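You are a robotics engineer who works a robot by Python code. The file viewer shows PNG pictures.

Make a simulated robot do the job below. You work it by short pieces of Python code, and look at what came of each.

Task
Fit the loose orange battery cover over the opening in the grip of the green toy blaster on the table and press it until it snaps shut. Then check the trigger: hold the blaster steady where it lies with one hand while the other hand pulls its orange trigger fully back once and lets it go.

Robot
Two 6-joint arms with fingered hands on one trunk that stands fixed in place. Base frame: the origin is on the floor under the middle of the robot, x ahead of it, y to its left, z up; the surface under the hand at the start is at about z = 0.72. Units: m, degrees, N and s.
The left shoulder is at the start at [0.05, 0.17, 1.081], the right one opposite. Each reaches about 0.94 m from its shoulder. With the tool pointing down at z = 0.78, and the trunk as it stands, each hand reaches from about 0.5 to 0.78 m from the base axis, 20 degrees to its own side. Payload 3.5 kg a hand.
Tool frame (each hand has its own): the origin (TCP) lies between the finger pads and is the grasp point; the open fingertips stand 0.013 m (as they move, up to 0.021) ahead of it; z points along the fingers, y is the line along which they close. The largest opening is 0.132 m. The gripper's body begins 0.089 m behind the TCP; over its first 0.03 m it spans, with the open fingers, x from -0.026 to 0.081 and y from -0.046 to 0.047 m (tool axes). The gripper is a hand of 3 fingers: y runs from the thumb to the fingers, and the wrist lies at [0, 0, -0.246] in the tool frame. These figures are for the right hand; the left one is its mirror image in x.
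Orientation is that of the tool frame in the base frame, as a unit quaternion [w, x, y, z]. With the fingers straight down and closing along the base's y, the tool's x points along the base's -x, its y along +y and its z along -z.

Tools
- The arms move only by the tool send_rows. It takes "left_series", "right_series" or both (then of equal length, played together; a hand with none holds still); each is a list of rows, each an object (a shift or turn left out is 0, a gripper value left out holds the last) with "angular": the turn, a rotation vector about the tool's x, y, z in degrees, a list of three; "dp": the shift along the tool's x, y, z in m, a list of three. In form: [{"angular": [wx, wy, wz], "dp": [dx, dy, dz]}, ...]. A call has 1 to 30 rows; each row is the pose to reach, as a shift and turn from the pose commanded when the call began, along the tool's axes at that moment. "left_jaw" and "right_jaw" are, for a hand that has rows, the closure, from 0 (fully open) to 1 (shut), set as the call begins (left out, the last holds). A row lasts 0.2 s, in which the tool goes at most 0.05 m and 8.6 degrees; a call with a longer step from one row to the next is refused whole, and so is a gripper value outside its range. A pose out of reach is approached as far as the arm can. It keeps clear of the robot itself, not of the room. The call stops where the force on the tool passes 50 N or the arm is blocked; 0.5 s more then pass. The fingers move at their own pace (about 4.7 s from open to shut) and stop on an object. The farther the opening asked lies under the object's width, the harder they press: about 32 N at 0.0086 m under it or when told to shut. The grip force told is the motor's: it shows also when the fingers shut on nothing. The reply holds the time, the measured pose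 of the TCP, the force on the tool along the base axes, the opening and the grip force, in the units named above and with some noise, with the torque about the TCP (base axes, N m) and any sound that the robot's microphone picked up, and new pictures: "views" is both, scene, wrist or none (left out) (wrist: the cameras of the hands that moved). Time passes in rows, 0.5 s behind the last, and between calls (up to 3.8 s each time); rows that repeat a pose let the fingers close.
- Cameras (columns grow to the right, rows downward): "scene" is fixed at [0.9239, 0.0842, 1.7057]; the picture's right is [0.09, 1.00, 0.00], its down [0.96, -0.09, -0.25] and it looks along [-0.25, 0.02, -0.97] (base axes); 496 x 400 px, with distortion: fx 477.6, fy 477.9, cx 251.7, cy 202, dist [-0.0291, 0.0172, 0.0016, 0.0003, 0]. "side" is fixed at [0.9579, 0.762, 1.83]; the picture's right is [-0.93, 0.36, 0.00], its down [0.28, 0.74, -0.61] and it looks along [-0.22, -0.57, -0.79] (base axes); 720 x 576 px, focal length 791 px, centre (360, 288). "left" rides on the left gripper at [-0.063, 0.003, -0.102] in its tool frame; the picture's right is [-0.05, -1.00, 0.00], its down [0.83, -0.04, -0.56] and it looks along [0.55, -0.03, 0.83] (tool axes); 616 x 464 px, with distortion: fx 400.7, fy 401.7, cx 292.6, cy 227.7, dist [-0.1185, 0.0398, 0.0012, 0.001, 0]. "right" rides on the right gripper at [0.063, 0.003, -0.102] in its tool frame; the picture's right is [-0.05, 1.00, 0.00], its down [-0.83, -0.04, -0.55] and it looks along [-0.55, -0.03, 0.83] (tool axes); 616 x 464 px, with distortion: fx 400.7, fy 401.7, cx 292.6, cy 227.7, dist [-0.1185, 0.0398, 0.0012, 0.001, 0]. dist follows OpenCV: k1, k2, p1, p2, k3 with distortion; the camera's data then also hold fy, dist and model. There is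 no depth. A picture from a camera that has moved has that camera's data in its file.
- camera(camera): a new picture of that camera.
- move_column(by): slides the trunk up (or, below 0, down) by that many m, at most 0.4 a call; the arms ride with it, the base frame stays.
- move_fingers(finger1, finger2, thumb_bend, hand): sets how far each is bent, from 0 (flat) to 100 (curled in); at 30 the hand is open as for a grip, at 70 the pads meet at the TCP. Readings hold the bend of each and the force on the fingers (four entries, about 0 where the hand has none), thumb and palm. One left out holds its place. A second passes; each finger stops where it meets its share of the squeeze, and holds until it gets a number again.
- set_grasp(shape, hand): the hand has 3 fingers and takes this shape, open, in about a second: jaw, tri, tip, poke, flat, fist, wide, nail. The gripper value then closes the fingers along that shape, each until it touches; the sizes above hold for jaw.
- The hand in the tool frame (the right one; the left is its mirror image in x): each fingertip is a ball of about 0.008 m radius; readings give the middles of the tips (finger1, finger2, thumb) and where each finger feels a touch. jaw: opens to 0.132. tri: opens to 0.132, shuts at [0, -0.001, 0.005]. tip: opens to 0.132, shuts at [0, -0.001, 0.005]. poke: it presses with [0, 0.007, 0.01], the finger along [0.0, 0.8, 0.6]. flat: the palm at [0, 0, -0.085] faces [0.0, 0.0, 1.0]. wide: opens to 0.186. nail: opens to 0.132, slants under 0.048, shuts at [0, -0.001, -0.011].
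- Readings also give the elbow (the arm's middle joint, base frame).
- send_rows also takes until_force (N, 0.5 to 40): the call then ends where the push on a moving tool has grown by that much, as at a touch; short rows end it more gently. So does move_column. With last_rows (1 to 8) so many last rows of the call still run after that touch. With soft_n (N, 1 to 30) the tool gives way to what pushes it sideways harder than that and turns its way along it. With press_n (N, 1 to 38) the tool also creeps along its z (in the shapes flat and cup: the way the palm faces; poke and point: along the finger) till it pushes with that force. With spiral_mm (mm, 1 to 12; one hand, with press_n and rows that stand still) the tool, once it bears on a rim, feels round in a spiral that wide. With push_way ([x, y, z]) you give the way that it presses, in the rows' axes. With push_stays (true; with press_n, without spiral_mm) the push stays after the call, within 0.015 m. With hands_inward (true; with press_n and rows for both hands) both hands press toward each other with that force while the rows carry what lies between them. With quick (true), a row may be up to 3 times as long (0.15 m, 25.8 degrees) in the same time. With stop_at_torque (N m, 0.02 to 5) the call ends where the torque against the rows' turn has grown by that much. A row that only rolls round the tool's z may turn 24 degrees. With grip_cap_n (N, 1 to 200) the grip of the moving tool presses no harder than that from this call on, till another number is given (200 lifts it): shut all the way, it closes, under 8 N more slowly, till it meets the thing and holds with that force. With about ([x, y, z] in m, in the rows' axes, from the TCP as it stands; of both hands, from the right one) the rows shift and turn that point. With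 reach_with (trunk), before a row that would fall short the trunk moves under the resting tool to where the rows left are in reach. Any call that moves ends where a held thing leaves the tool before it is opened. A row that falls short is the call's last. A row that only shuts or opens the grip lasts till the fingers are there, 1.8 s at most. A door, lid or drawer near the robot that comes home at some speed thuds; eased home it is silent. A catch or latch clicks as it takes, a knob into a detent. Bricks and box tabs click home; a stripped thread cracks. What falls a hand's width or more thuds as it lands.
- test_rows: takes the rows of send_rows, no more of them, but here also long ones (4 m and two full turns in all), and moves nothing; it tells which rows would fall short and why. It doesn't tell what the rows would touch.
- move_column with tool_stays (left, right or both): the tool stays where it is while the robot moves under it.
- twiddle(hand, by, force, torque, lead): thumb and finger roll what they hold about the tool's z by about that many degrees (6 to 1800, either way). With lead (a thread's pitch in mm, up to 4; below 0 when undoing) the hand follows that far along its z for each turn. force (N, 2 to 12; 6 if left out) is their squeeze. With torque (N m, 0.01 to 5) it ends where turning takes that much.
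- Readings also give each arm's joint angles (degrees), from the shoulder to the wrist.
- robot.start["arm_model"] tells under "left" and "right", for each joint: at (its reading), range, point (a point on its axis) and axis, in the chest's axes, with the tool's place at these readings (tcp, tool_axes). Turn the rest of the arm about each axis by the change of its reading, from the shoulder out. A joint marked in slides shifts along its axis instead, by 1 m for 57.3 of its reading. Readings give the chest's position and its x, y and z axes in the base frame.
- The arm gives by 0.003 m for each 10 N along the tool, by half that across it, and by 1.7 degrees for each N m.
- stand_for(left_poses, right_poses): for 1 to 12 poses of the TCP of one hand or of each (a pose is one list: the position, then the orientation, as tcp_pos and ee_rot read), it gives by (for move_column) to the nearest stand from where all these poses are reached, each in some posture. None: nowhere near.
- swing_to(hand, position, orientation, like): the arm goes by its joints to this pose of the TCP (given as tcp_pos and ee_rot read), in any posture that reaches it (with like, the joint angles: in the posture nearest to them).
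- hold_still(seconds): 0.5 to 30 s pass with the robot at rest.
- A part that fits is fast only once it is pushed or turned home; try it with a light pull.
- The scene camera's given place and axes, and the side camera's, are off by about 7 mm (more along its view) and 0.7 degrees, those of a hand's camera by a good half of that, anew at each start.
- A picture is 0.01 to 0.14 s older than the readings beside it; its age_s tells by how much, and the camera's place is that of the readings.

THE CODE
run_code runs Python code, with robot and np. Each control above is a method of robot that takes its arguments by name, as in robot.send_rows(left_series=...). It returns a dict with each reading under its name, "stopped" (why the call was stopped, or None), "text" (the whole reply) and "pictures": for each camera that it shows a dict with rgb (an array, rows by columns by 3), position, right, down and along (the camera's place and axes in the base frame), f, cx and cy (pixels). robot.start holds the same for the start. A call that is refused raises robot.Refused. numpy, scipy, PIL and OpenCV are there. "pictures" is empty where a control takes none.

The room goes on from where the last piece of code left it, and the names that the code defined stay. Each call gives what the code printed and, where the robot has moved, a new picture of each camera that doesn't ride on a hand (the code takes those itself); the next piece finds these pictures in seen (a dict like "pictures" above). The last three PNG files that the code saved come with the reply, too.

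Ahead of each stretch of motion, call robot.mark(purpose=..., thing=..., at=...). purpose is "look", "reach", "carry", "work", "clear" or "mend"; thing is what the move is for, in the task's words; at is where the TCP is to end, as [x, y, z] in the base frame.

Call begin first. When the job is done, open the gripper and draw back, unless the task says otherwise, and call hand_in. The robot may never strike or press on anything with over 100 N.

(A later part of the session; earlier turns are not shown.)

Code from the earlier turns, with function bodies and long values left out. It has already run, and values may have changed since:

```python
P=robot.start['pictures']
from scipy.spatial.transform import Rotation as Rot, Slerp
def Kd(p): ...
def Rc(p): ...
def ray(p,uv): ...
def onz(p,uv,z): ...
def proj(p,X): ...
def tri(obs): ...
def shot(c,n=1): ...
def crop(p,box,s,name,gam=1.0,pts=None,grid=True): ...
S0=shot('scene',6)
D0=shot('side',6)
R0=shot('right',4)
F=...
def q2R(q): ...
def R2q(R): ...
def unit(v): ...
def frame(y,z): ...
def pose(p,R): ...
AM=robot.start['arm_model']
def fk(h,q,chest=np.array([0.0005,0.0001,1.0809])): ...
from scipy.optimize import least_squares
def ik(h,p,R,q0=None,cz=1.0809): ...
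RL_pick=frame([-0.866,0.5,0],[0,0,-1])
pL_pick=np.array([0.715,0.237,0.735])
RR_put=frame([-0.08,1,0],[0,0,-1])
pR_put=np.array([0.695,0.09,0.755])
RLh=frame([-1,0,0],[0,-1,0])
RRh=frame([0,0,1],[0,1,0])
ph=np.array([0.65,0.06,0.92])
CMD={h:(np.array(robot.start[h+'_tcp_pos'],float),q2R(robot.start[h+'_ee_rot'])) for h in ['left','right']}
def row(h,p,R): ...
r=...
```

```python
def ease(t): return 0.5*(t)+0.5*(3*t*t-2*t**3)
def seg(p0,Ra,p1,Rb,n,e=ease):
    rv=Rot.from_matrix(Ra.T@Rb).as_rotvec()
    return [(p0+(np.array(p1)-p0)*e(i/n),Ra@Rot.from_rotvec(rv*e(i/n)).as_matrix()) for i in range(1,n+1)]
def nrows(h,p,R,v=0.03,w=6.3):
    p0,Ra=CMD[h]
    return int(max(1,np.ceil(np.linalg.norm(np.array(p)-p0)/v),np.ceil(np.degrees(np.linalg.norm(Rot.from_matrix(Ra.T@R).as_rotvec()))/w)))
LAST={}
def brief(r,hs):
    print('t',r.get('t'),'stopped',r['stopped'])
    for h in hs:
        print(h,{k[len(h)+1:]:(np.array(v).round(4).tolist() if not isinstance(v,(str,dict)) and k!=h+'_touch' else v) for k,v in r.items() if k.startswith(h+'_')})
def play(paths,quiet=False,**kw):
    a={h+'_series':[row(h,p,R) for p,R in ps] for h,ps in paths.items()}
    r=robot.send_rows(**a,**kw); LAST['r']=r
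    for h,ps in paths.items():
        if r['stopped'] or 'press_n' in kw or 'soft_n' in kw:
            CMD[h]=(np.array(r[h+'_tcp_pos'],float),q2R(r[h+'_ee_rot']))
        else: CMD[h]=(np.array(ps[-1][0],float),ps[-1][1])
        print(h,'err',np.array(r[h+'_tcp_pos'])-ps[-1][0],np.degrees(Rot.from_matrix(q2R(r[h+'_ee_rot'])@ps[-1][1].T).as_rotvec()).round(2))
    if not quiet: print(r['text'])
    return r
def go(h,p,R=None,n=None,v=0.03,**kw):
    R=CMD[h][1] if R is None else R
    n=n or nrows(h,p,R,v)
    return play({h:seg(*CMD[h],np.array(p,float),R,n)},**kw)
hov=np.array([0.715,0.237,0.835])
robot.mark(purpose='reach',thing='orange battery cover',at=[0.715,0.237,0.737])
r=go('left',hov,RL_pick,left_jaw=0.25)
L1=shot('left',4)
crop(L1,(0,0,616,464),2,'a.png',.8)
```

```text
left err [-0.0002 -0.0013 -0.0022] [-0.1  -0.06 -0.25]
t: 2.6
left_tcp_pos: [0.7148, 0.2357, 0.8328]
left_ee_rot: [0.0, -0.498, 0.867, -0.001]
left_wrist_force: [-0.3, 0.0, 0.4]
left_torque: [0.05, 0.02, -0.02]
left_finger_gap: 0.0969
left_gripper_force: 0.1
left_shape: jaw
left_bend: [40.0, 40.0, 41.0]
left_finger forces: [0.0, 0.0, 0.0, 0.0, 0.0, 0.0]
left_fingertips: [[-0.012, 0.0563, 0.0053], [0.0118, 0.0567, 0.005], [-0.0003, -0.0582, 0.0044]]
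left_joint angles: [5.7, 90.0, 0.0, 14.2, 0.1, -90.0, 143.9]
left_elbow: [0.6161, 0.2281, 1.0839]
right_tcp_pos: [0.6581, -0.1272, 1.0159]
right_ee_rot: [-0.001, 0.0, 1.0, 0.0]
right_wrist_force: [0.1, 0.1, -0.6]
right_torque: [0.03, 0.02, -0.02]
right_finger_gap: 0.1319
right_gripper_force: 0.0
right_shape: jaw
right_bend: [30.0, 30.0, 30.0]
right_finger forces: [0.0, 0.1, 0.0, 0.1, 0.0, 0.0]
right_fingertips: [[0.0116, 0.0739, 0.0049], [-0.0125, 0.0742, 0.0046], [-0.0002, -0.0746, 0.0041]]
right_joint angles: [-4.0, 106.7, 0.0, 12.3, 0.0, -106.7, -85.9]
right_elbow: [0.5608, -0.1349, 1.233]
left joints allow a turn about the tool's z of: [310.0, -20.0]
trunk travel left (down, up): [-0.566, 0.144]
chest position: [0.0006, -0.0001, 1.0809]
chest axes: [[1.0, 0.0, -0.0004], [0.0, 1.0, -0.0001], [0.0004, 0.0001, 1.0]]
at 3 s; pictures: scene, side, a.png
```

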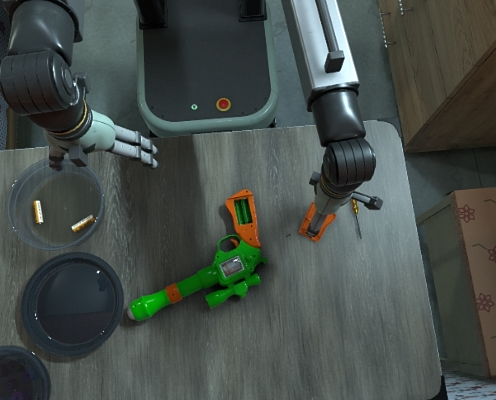

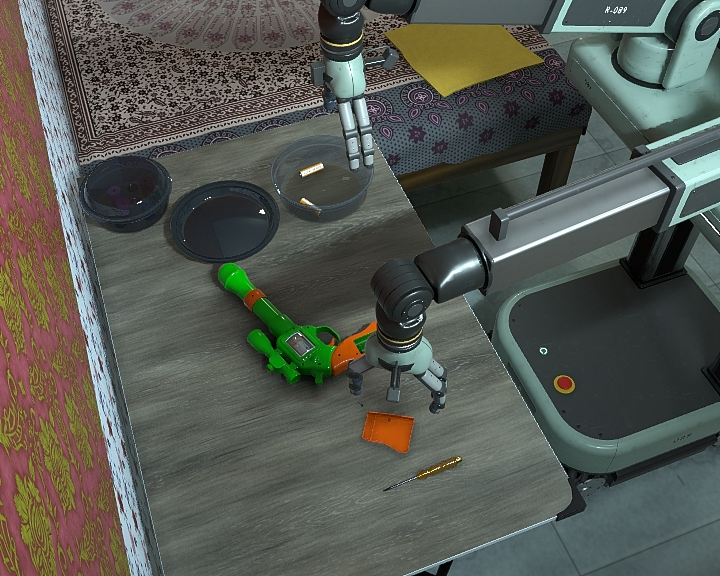

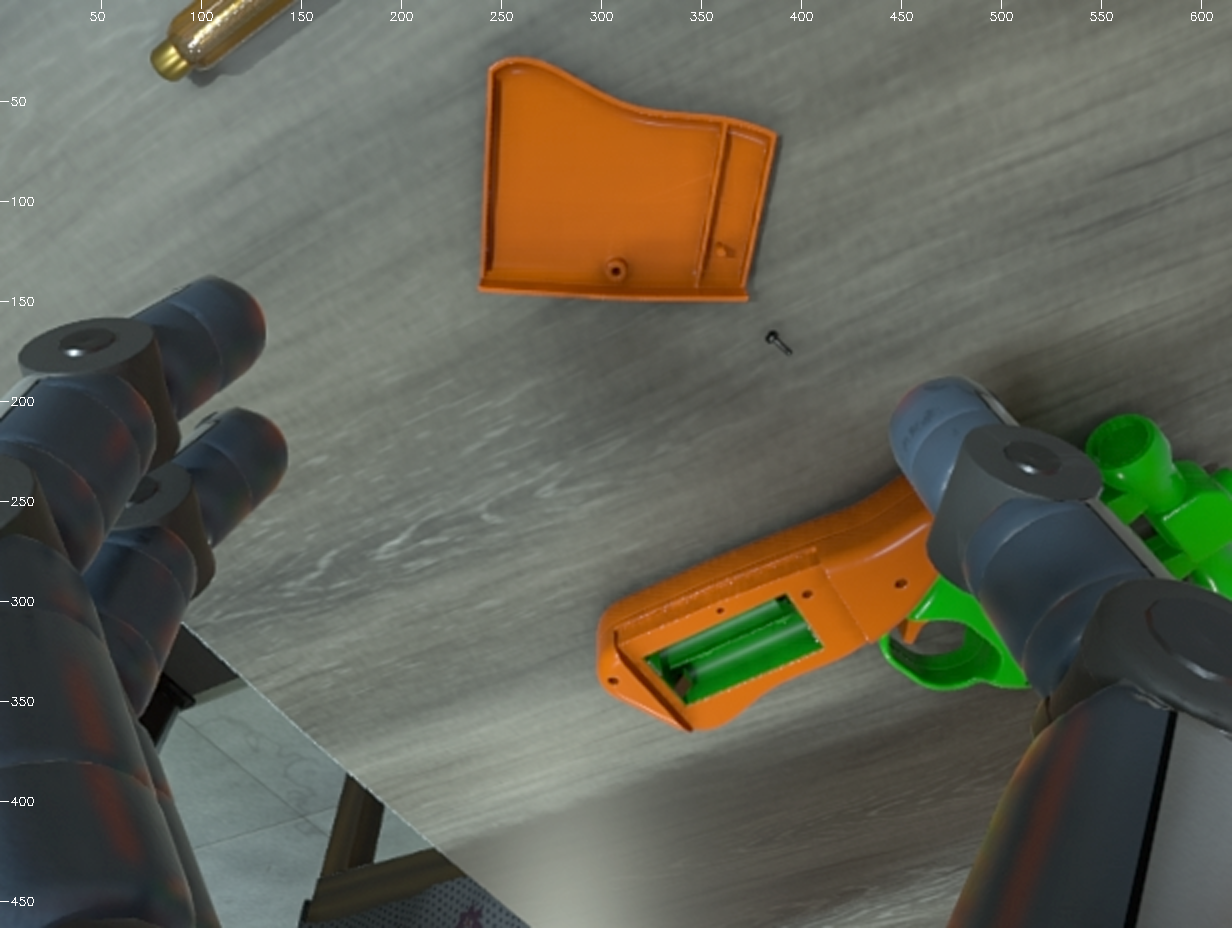

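```python
L1['r']=r
crop(L1,(230,20,405,185),7,'a.png',.8)
crop(L1,(290,230,530,375),5,'b.png',.8)
S1=shot('scene',4);D1=shot('side',4)
print({k:L1[k] for k in ['position','right','down','along']})
```

```text
{'position': array([0.7435, 0.2919, 0.9354]), 'right': array([ 0.8875, -0.4608,  0.0009]), 'down': array([-0.3835, -0.7377,  0.5556]), 'along': array([-0.2554, -0.4934, -0.8315])}
at 3 s; pictures: a.png, b.png
```

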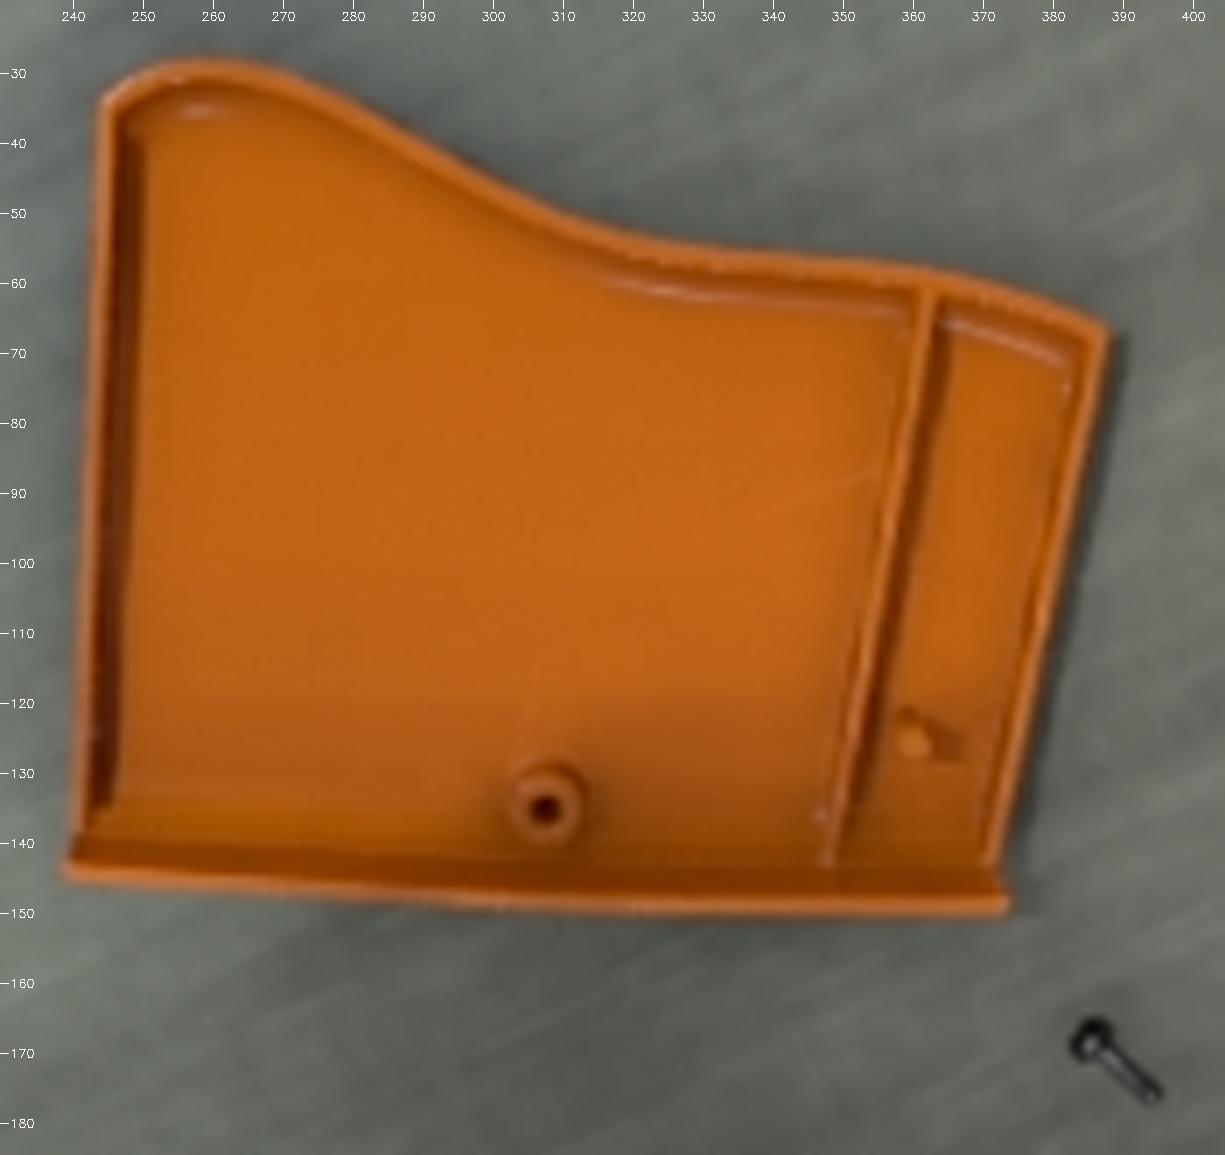

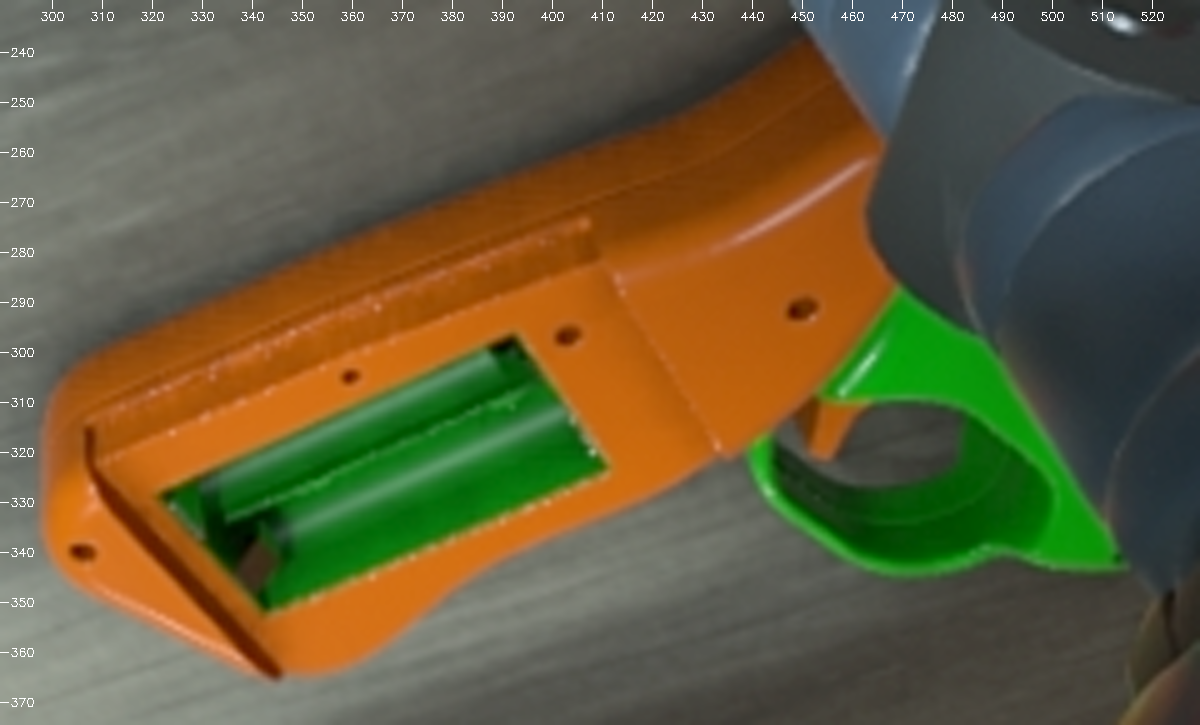

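```python
def tcp(r,h): return np.array(r[h+'_tcp_pos'],float),q2R(r[h+'_ee_rot'])
def tips(r,h):
    p,R=tcp(r,h); return np.array(r[h+'_fingertips'])@R.T+p
def circ(pic,c,rad,n=40):
    v=unit(c-pic['position']); a=unit(np.cross(v,[0.3,0.5,0.1])); b=np.cross(v,a)
    return proj(pic,[c+rad*(np.cos(t)*a+np.sin(t)*b) for t in np.linspace(0,2*np.pi,n,endpoint=False)])
T=tips(L1['r'],'left')
pts=np.vstack([circ(L1,T[i],[.008,.008,.009][i]) for i in range(3)])
crop(L1,(50,125,170,270),7,'a.png',.7,pts)
crop(L1,(425,170,545,280),8,'b.png',.7,pts)
T=tips(robot.start,'right');R0['r']=robot.start
pts=np.vstack([circ(R0,T[i],[.008,.008,.009][i]) for i in range(3)])
crop(R0,(0,100,616,330),2,'c.png',.7,pts)
```

```text
at 3 s; pictures: a.png, b.png, c.png
```

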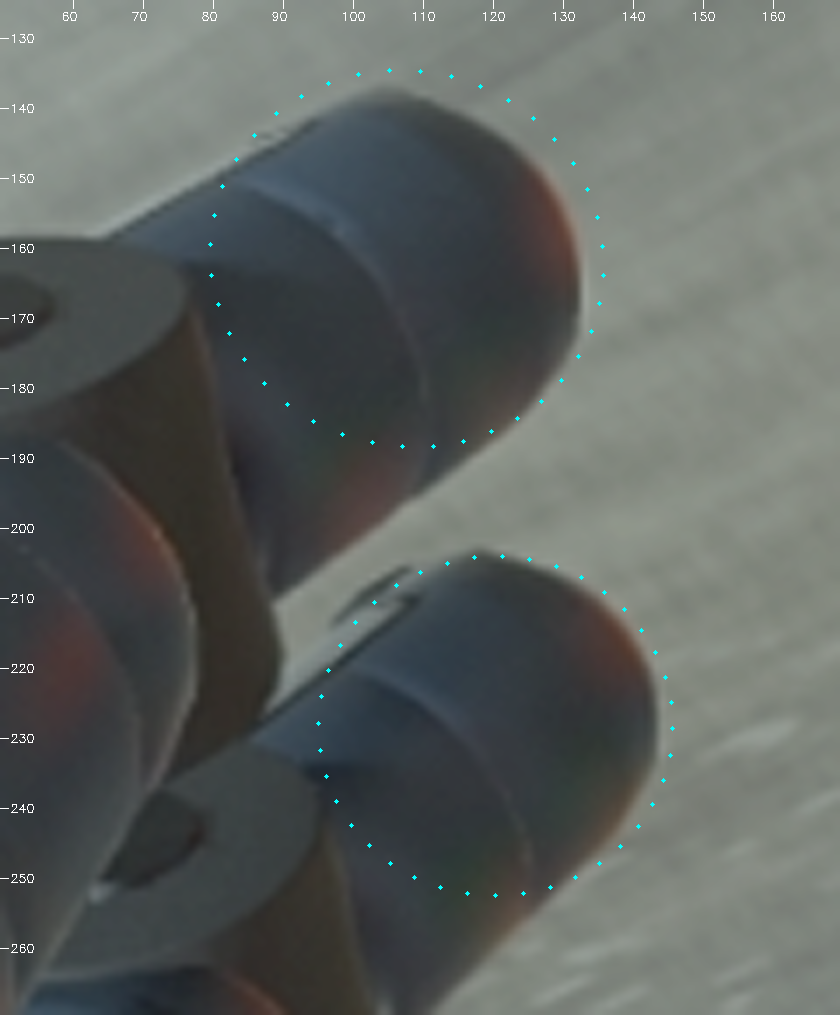

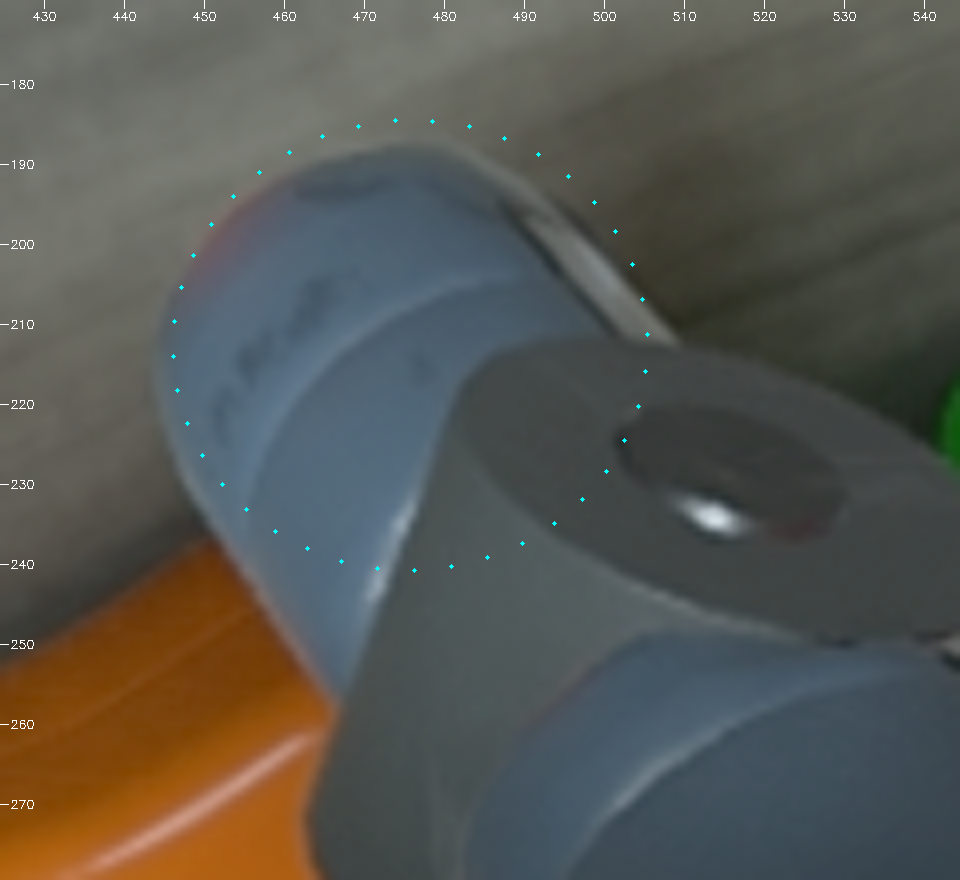

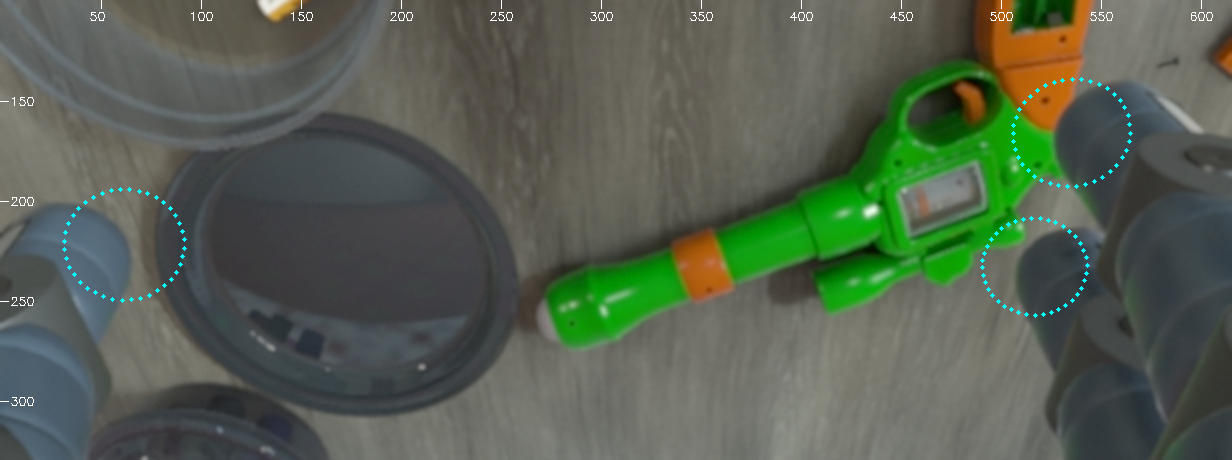

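```python
crop(R0,(496,125,616,275),7,'a.png',.6)
crop(R0,(0,180,120,300),7,'b.png',.6)
L0=dict(P['left']);L0['r']=robot.start
T=tips(robot.start,'left')
pts=np.vstack([circ(L0,T[i],[.008,.008,.009][i]) for i in range(3)])
crop(L0,(0,100,616,330),2,'c.png',.7,pts)
```

```text
at 3 s; pictures: a.png, b.png, c.png
```

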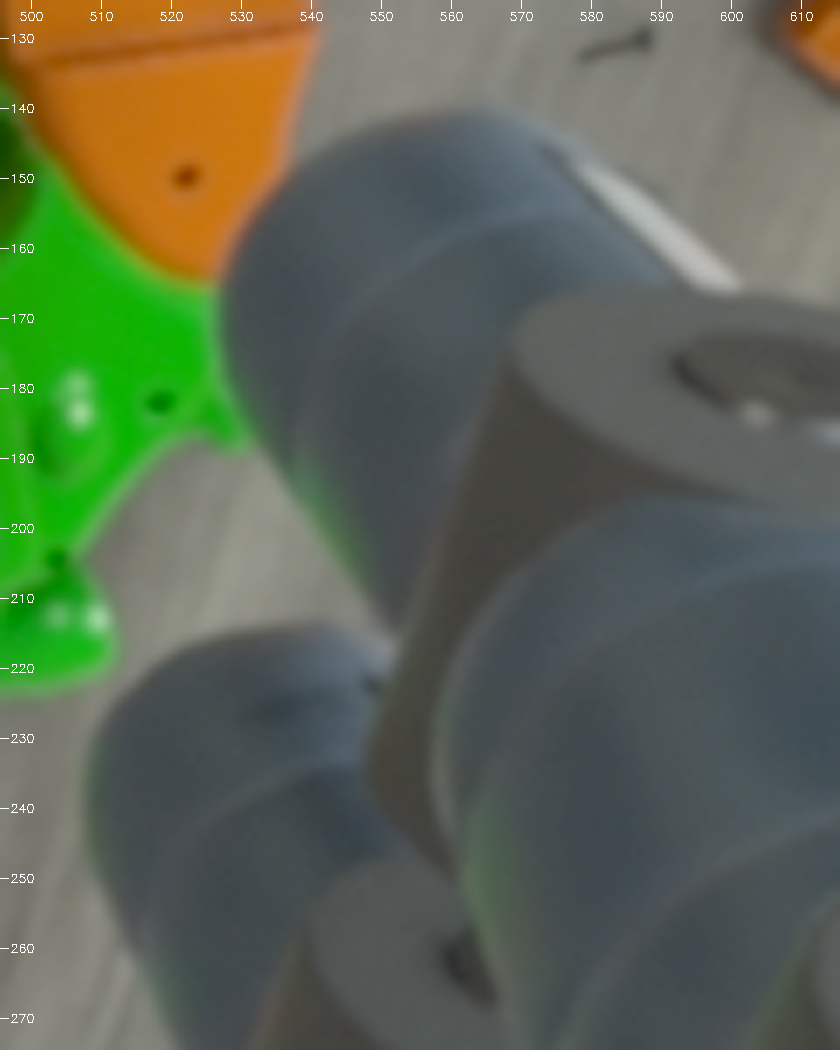

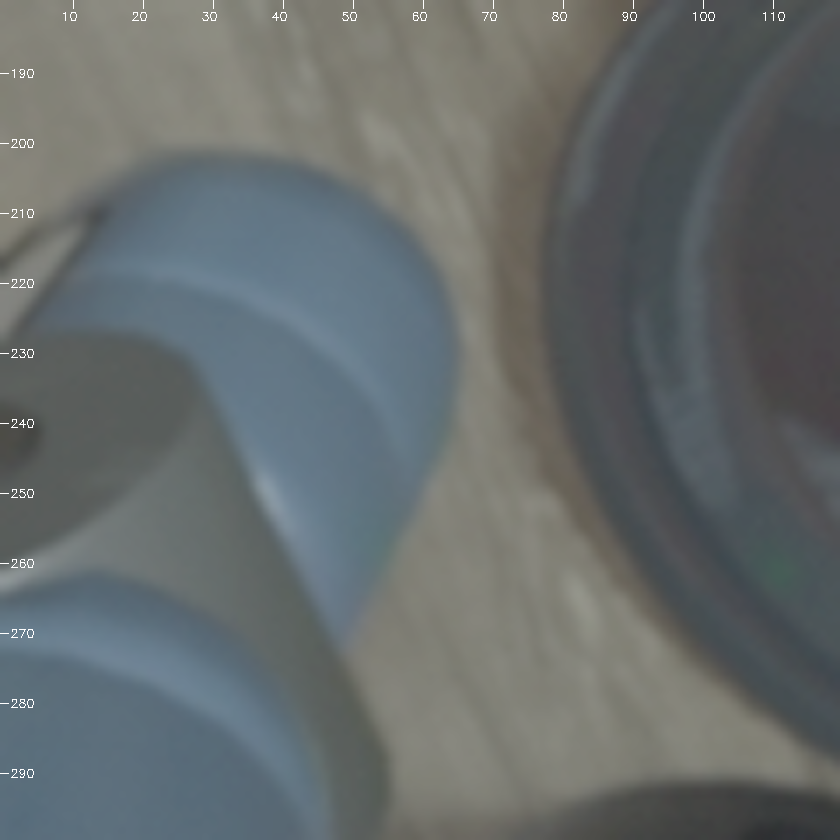

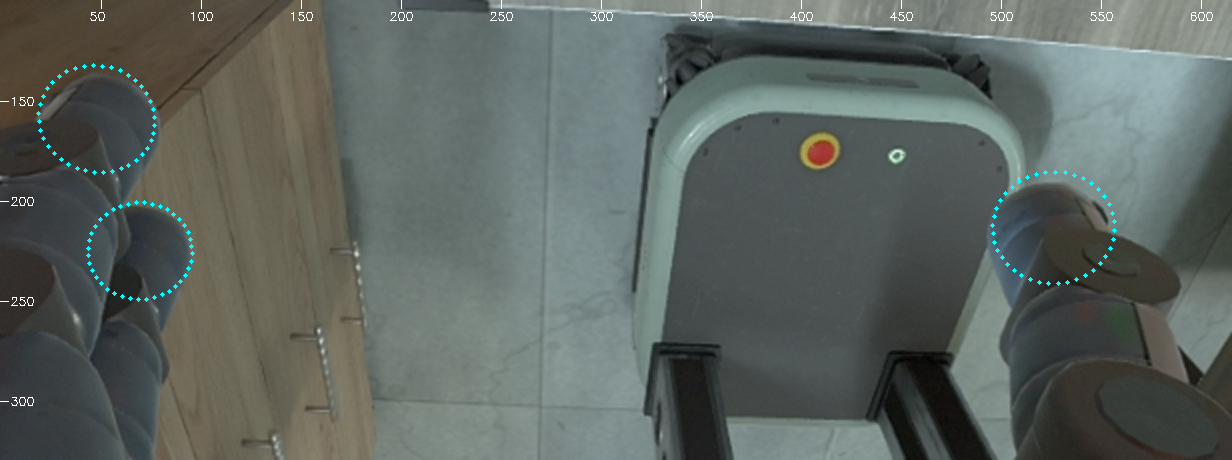

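```python
FR={'S0':('scene',S0),'D0':('side',D0),'R0':('right',R0),'L1':('left',L1),'L0':('left',L0)}
OBS={
'S0':{'hole_butt':(246.4,191.1),'hole_mid':(251.1,225.5),'hole_top':(250.0,238.8),'hole_g':(254.0,255.5),'hole_g2':(217.3,256.2),'screwhead':(289.6,234.3),'hole_s':(253.0,211.8),
      'o1':(233.5,200),'o2':(247.3,197.5),'o3':(252,222),'o4':(238.2,224.7),'skA':(311.8,201.3),'skB':(298.5,231.8)},
'D0':{'hole_butt':(396.9,336.6),'hole_mid':(356.6,353.2),'hole_top':(338.7,354.6),'hole_g':(319.3,363.5),'hole_g2':(307.6,326.9),'screwhead':(361.6,404.9),'hole_s':(373.9,351.0),
      'o1':(381.5,327.7),'o2':(390,340.8),'o3':(361,353.7),'o4':(352.4,340.1),'skA':(413.8,416.8),'skB':(366.9,411.3),'boss':(389.0,419.7)},
'R0':{'hole_butt':(549.8,38.0),'hole_mid':(530.8,119.1),'hole_top':(522.1,149.8),'hole_g':(518.4,182.0),'hole_g2':(448.5,181.0),'screwhead':(587.7,130.1),'hole_s':(544.7,88.9),
      'o1':(510.0,56.8),'o2':(544.3,51.5),'o3':(535.8,111.9),'o4':(504.5,117.0)},
'L1':{'hole_butt':(305.9,339.9),'hole_mid':(403.0,296.6),'hole_top':(449.9,291.2),'screwhead':(385.3,168.0),'hole_s':(359.4,304.8),
      'o1':(343.2,352.3),'o2':(321.0,328.6),'o3':(392.8,296.2),'o4':(411.5,323.2),'skA':(238.6,144.2),'skB':(373.6,149.0),'boss':(307.4,134.9)},
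}
KN=[('L1',tips(L1['r'],'left'),[(105.3,163.7),(118.7,229),(473.5,215.5)]),
    ('L0',tips(robot.start,'left'),[(49.5,162),(69.5,226),(523.5,217)]),
    ('R0',tips(robot.start,'right'),[(558.5,168),(536,239),(33,229)])]
CAL={c:np.zeros(6) for c in ['scene','side','left','right']}
def adj(p,d):
    q=dict(p); R=Rc(p).T; q['position']=np.array(p['position'])+R@d[:3]
    R2=R@Rot.from_rotvec(d[3:]).as_matrix(); q['right'],q['down'],q['along']=R2.T; return q
PT={};FA={}
def BA(extra=None,verbose=True):
    cams=list(CAL); frs=[f for f in FR if FR[f][0] in('left','right')]
    names=sorted({n for f in OBS for n in OBS[f] if sum(n in OBS[g] for g in OBS)>1})
    X0=[tri([(FR[f][1],OBS[f][n]) for f in OBS if n in OBS[f]])[0] for n in names]
    x0=np.r_[np.concatenate([CAL[c] for c in cams]),np.zeros(6*len(frs)),np.ravel(X0)]
    def un(x):
        C={c:x[6*i:6*i+6] for i,c in enumerate(cams)}; o=24
        E={f:x[o+6*i:o+6*i+6] for i,f in enumerate(frs)}; o+=6*len(frs)
        X={n:x[o+3*i:o+3*i+3] for i,n in enumerate(names)}
        A={f:adj(FR[f][1],C[FR[f][0]]+E.get(f,0)) for f in FR}
        return C,E,X,A
    def res(x):
        C,E,X,A=un(x); out=[]
        for c in cams:
            s=1 if c in('scene','side') else .55
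            out.append(C[c]/(s*np.array([.005,.005,.012,.008,.008,.008])))
        for f in frs: out.append(E[f]/np.array([.0003]*3+[.001]*3))
        for f in OBS:
            ns=[n for n in OBS[f] if n in X]
            out.append(((proj(A[f],[X[n] for n in ns])-np.array([OBS[f][n] for n in ns]))/(0.25 if FR[f][0] in('scene','side') else .45)).ravel())
        for f,T,uv in KN: out.append(((proj(A[f],T)-np.array(uv))/2.5).ravel())
        if extra: out.append(extra(X))
        return np.concatenate(out)
    s=least_squares(res,x0,x_scale=0.001,loss='soft_l1',f_scale=2)
    C,E,X,A=un(s.x); CAL.update(C); PT.update(X); FA.update(A)
    if verbose:
        print('cost',s.cost,len(s.fun))
        for c in C: print(c,C[c][:3],np.degrees(C[c][3:]))
        for n in X: print(n,X[n],{f:(proj(A[f],X[n])[0]-OBS[f][n]).round(1).tolist() for f in OBS if n in OBS[f]})
        for f,T,uv in KN: print(f,(proj(A[f],T)-np.array(uv)).round(1).tolist())
BA()
for z in [0.724,0.726]:
  print(z,[onz(FA['L1'],uv,z) for uv in [(243.5,33.5),(239.5,138),(388.2,66.5),(372.3,143),(360.1,125.6),(307.4,134.9)]])
```

```text
cost 17.72734156493815 160
scene [-0.0015  0.0008 -0.015 ] [-0.0649 -0.139  -0.4221]
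side [-0.0014  0.0001 -0.0087] [ 0.0951 -0.5121  0.216 ]
left [ 0.0006 -0.0008 -0.0006] [-0.0728  0.0034 -0.0856]
right [ 0.0015 -0.0019  0.0132] [ 0.1806 -0.0506 -0.0507]
boss [0.7129 0.2118 0.7079] {'D0': [0.2, 0.0], 'L1': [0.2, 0.0]}
hole_butt [0.6522 0.0937 0.7491] {'S0': [0.1, 0.1], 'D0': [0.0, 0.1], 'R0': [-0.1, -0.1], 'L1': [0.0, 0.2]}
hole_g [0.7896 0.0979 0.7505] {'S0': [-0.1, -0.0], 'D0': [0.0, 0.0], 'R0': [0.1, 0.0]}
hole_g2 [0.7849 0.0235 0.7519] {'S0': [-0.0, -0.1], 'D0': [-0.1, 0.0], 'R0': [0.1, -0.1]}
hole_mid [0.7253 0.0974 0.7447] {'S0': [-0.0, -0.2], 'D0': [-0.1, 0.0], 'R0': [0.1, -0.2], 'L1': [0.2, -0.1]}
hole_s [0.6969 0.1037 0.7445] {'S0': [-0.1, 0.0], 'D0': [0.1, 0.1], 'R0': [0.0, -0.1], 'L1': [0.1, 0.1]}
hole_top [0.7543 0.0929 0.7501] {'S0': [0.1, -0.1], 'D0': [0.1, 0.0], 'R0': [-0.1, -0.1], 'L1': [0.3, -0.0]}
o1 [0.6682 0.0644 0.7446] {'S0': [-0.2, 0.1], 'D0': [-0.1, -0.1], 'R0': [0.3, -0.0], 'L1': [-0.2, -0.2]}
o2 [0.6645 0.0945 0.7443] {'S0': [0.0, -0.2], 'D0': [0.2, 0.1], 'R0': [-0.3, 0.4], 'L1': [0.0, 0.1]}
o3 [0.7188 0.1005 0.7443] {'S0': [0.3, 0.2], 'D0': [-0.2, -0.0], 'R0': [-0.3, 0.2], 'L1': [-0.6, 0.2]}
o4 [0.7225 0.0707 0.745 ] {'S0': [-0.0, 0.3], 'D0': [-0.0, -0.1], 'R0': [0.2, -0.3], 'L1': [-0.1, -0.0]}
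screwhead [0.7467 0.1775 0.7212] {'S0': [-0.1, 0.0], 'D0': [0.1, -0.3], 'R0': [-0.0, 0.1], 'L1': [0.0, -0.3]}
skA [0.6801 0.232  0.7296] {'S0': [0.1, -0.3], 'D0': [-0.1, 0.3], 'L1': [0.1, 0.3]}
skB [0.7448 0.196  0.7301] {'S0': [-0.0, 0.1], 'D0': [0.1, -0.2], 'L1': [-0.1, -0.2]}
L1 [[1.5, -0.0], [0.7, 0.7], [-1.2, -0.6]]
L0 [[-1.2, -0.6], [0.1, 0.7], [-0.5, -1.0]]
R0 [[0.1, -0.7], [-0.1, 2.3], [-0.0, -0.3]]
0.724 [array([0.7106, 0.2794, 0.724 ]), array([0.6807, 0.2334, 0.724 ]), array([0.7683, 0.232 , 0.724 ]), array([0.7454, 0.1967, 0.724 ]), array([0.7432, 0.2093, 0.724 ]), array([0.7151, 0.2176, 0.724 ])]
0.726 [array([0.711 , 0.2795, 0.726 ]), array([0.6813, 0.234 , 0.726 ]), array([0.768 , 0.2326, 0.726 ]), array([0.7454, 0.1976, 0.726 ]), array([0.7432, 0.21  , 0.726 ]), array([0.7153, 0.2183, 0.726 ])]
at 3 s; pictures: none, as the robot has not moved
```

```python
del OBS['D0']['boss']
RL_pick=frame([-0.839,0.544,0],[0,0,-1])
robot.mark(purpose='reach',thing='orange battery cover',at=[0.7258,0.2346,0.733])
r=go('left',[0.7258,0.2346,0.742],RL_pick,n=6,left_jaw=0.31)
L2=shot('left',4);L2['r']=r
A=adj(L2,CAL['left'])
pts=proj(A,[PT['skA'],PT['skB'],PT['screwhead'],[0.7106, 0.2794, 0.724],[0.7683, 0.232 , 0.724]])
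crop(L2,(0,0,616,464),2,'a.png',.8,pts)
crop(L2,(130,100,480,350),4,'b.png',.8,pts)
```

```text
left err [ 0.0023 -0.0007  0.0002] [-0.05 -0.16  0.03]
t: 5.0
left_tcp_pos: [0.7281, 0.2339, 0.7422]
left_ee_rot: [0.001, -0.478, 0.879, -0.001]
left_wrist_force: [0.3, 0.4, 0.0]
left_torque: [0.01, -0.01, 0.0]
left_finger_gap: 0.0907
left_gripper_force: 0.0
left_shape: jaw
left_bend: [43.0, 43.0, 44.0]
left_finger forces: [0.1, 0.0, 0.0, 0.1, 0.0, 0.1]
left_fingertips: [[-0.0125, 0.0536, 0.0054], [0.0119, 0.0532, 0.0055], [0.0004, -0.055, 0.0058]]
left_joint angles: [5.6, 82.3, 0.0, 15.2, 0.1, -82.1, 141.5]
left_elbow: [0.6259, 0.2232, 1.0038]
right_tcp_pos: [0.6581, -0.1272, 1.0159]
right_ee_rot: [-0.001, 0.0, 1.0, 0.0]
right_wrist_force: [0.4, -0.7, 0.5]
right_torque: [0.01, 0.0, -0.01]
right_finger_gap: 0.1319
right_gripper_force: 0.0
right_shape: jaw
right_bend: [30.0, 30.0, 30.0]
right_finger forces: [0.1, 0.0, 0.1, 0.0, 0.0, 0.0]
right_fingertips: [[0.0116, 0.0739, 0.0049], [-0.0125, 0.0742, 0.0046], [-0.0002, -0.0746, 0.0041]]
right_joint angles: [-4.0, 106.7, 0.0, 12.3, 0.0, -106.7, -85.9]
right_elbow: [0.5608, -0.1349, 1.233]
left joints allow a turn about the tool's z of: [310.0, -30.0]
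trunk travel left (down, up): [-0.566, 0.144]
chest position: [0.0007, -0.0001, 1.0809]
chest axes: [[1.0, 0.0, -0.0004], [0.0, 1.0, -0.0001], [0.0004, 0.0001, 1.0]]
at 5 s; pictures: scene, side, a.png, b.png
```

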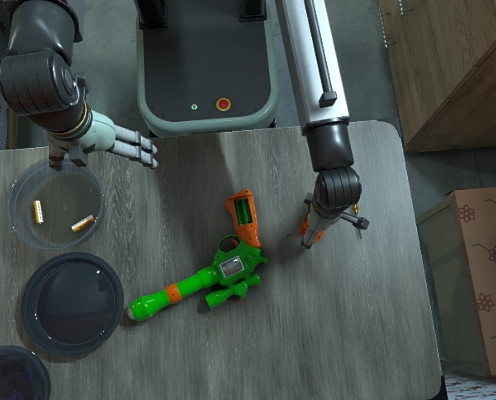

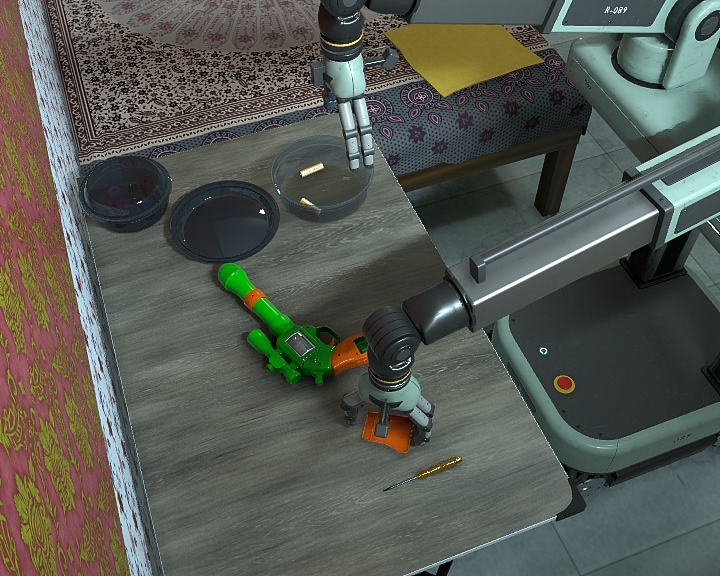

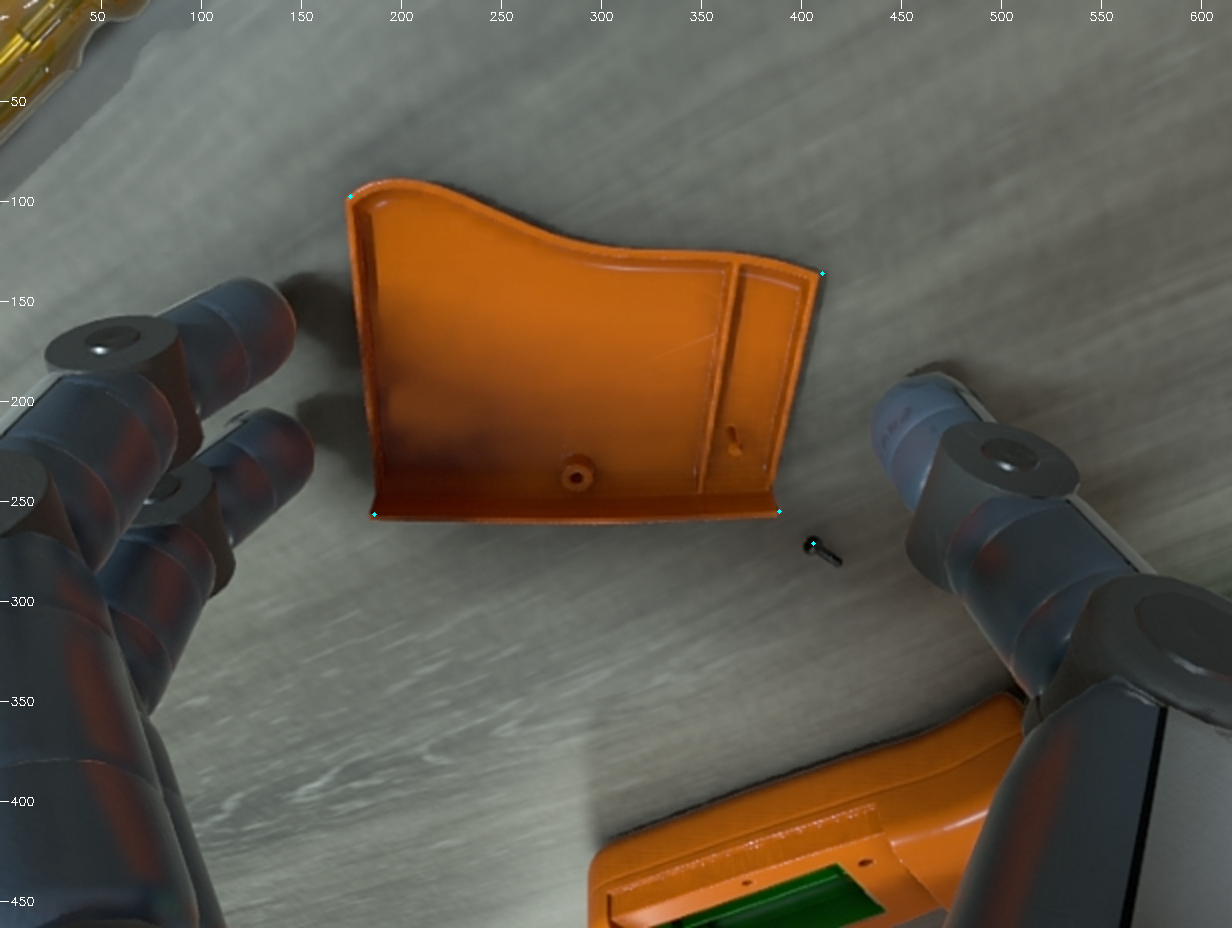

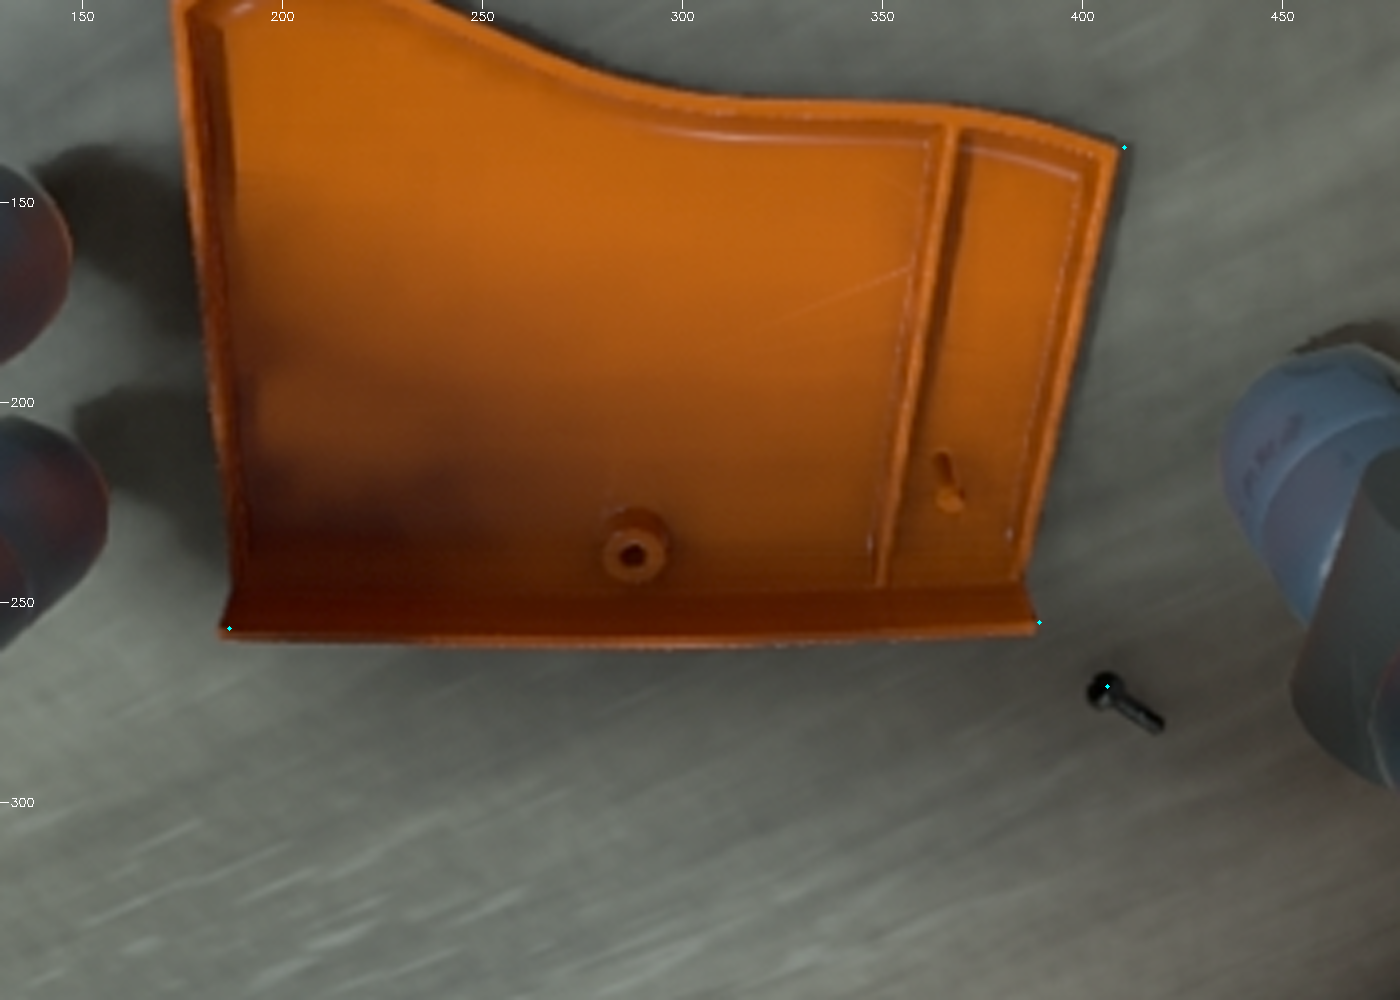

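```python
crop(L2,(165,80,295,270),6,'a.png',.6)
crop(L2,(295,110,430,290),6,'b.png',.6)
crop(L2,(290,385,470,464),7,'c.png',.9)
```

```text
at 5 s; pictures: a.png, b.png, c.png
```

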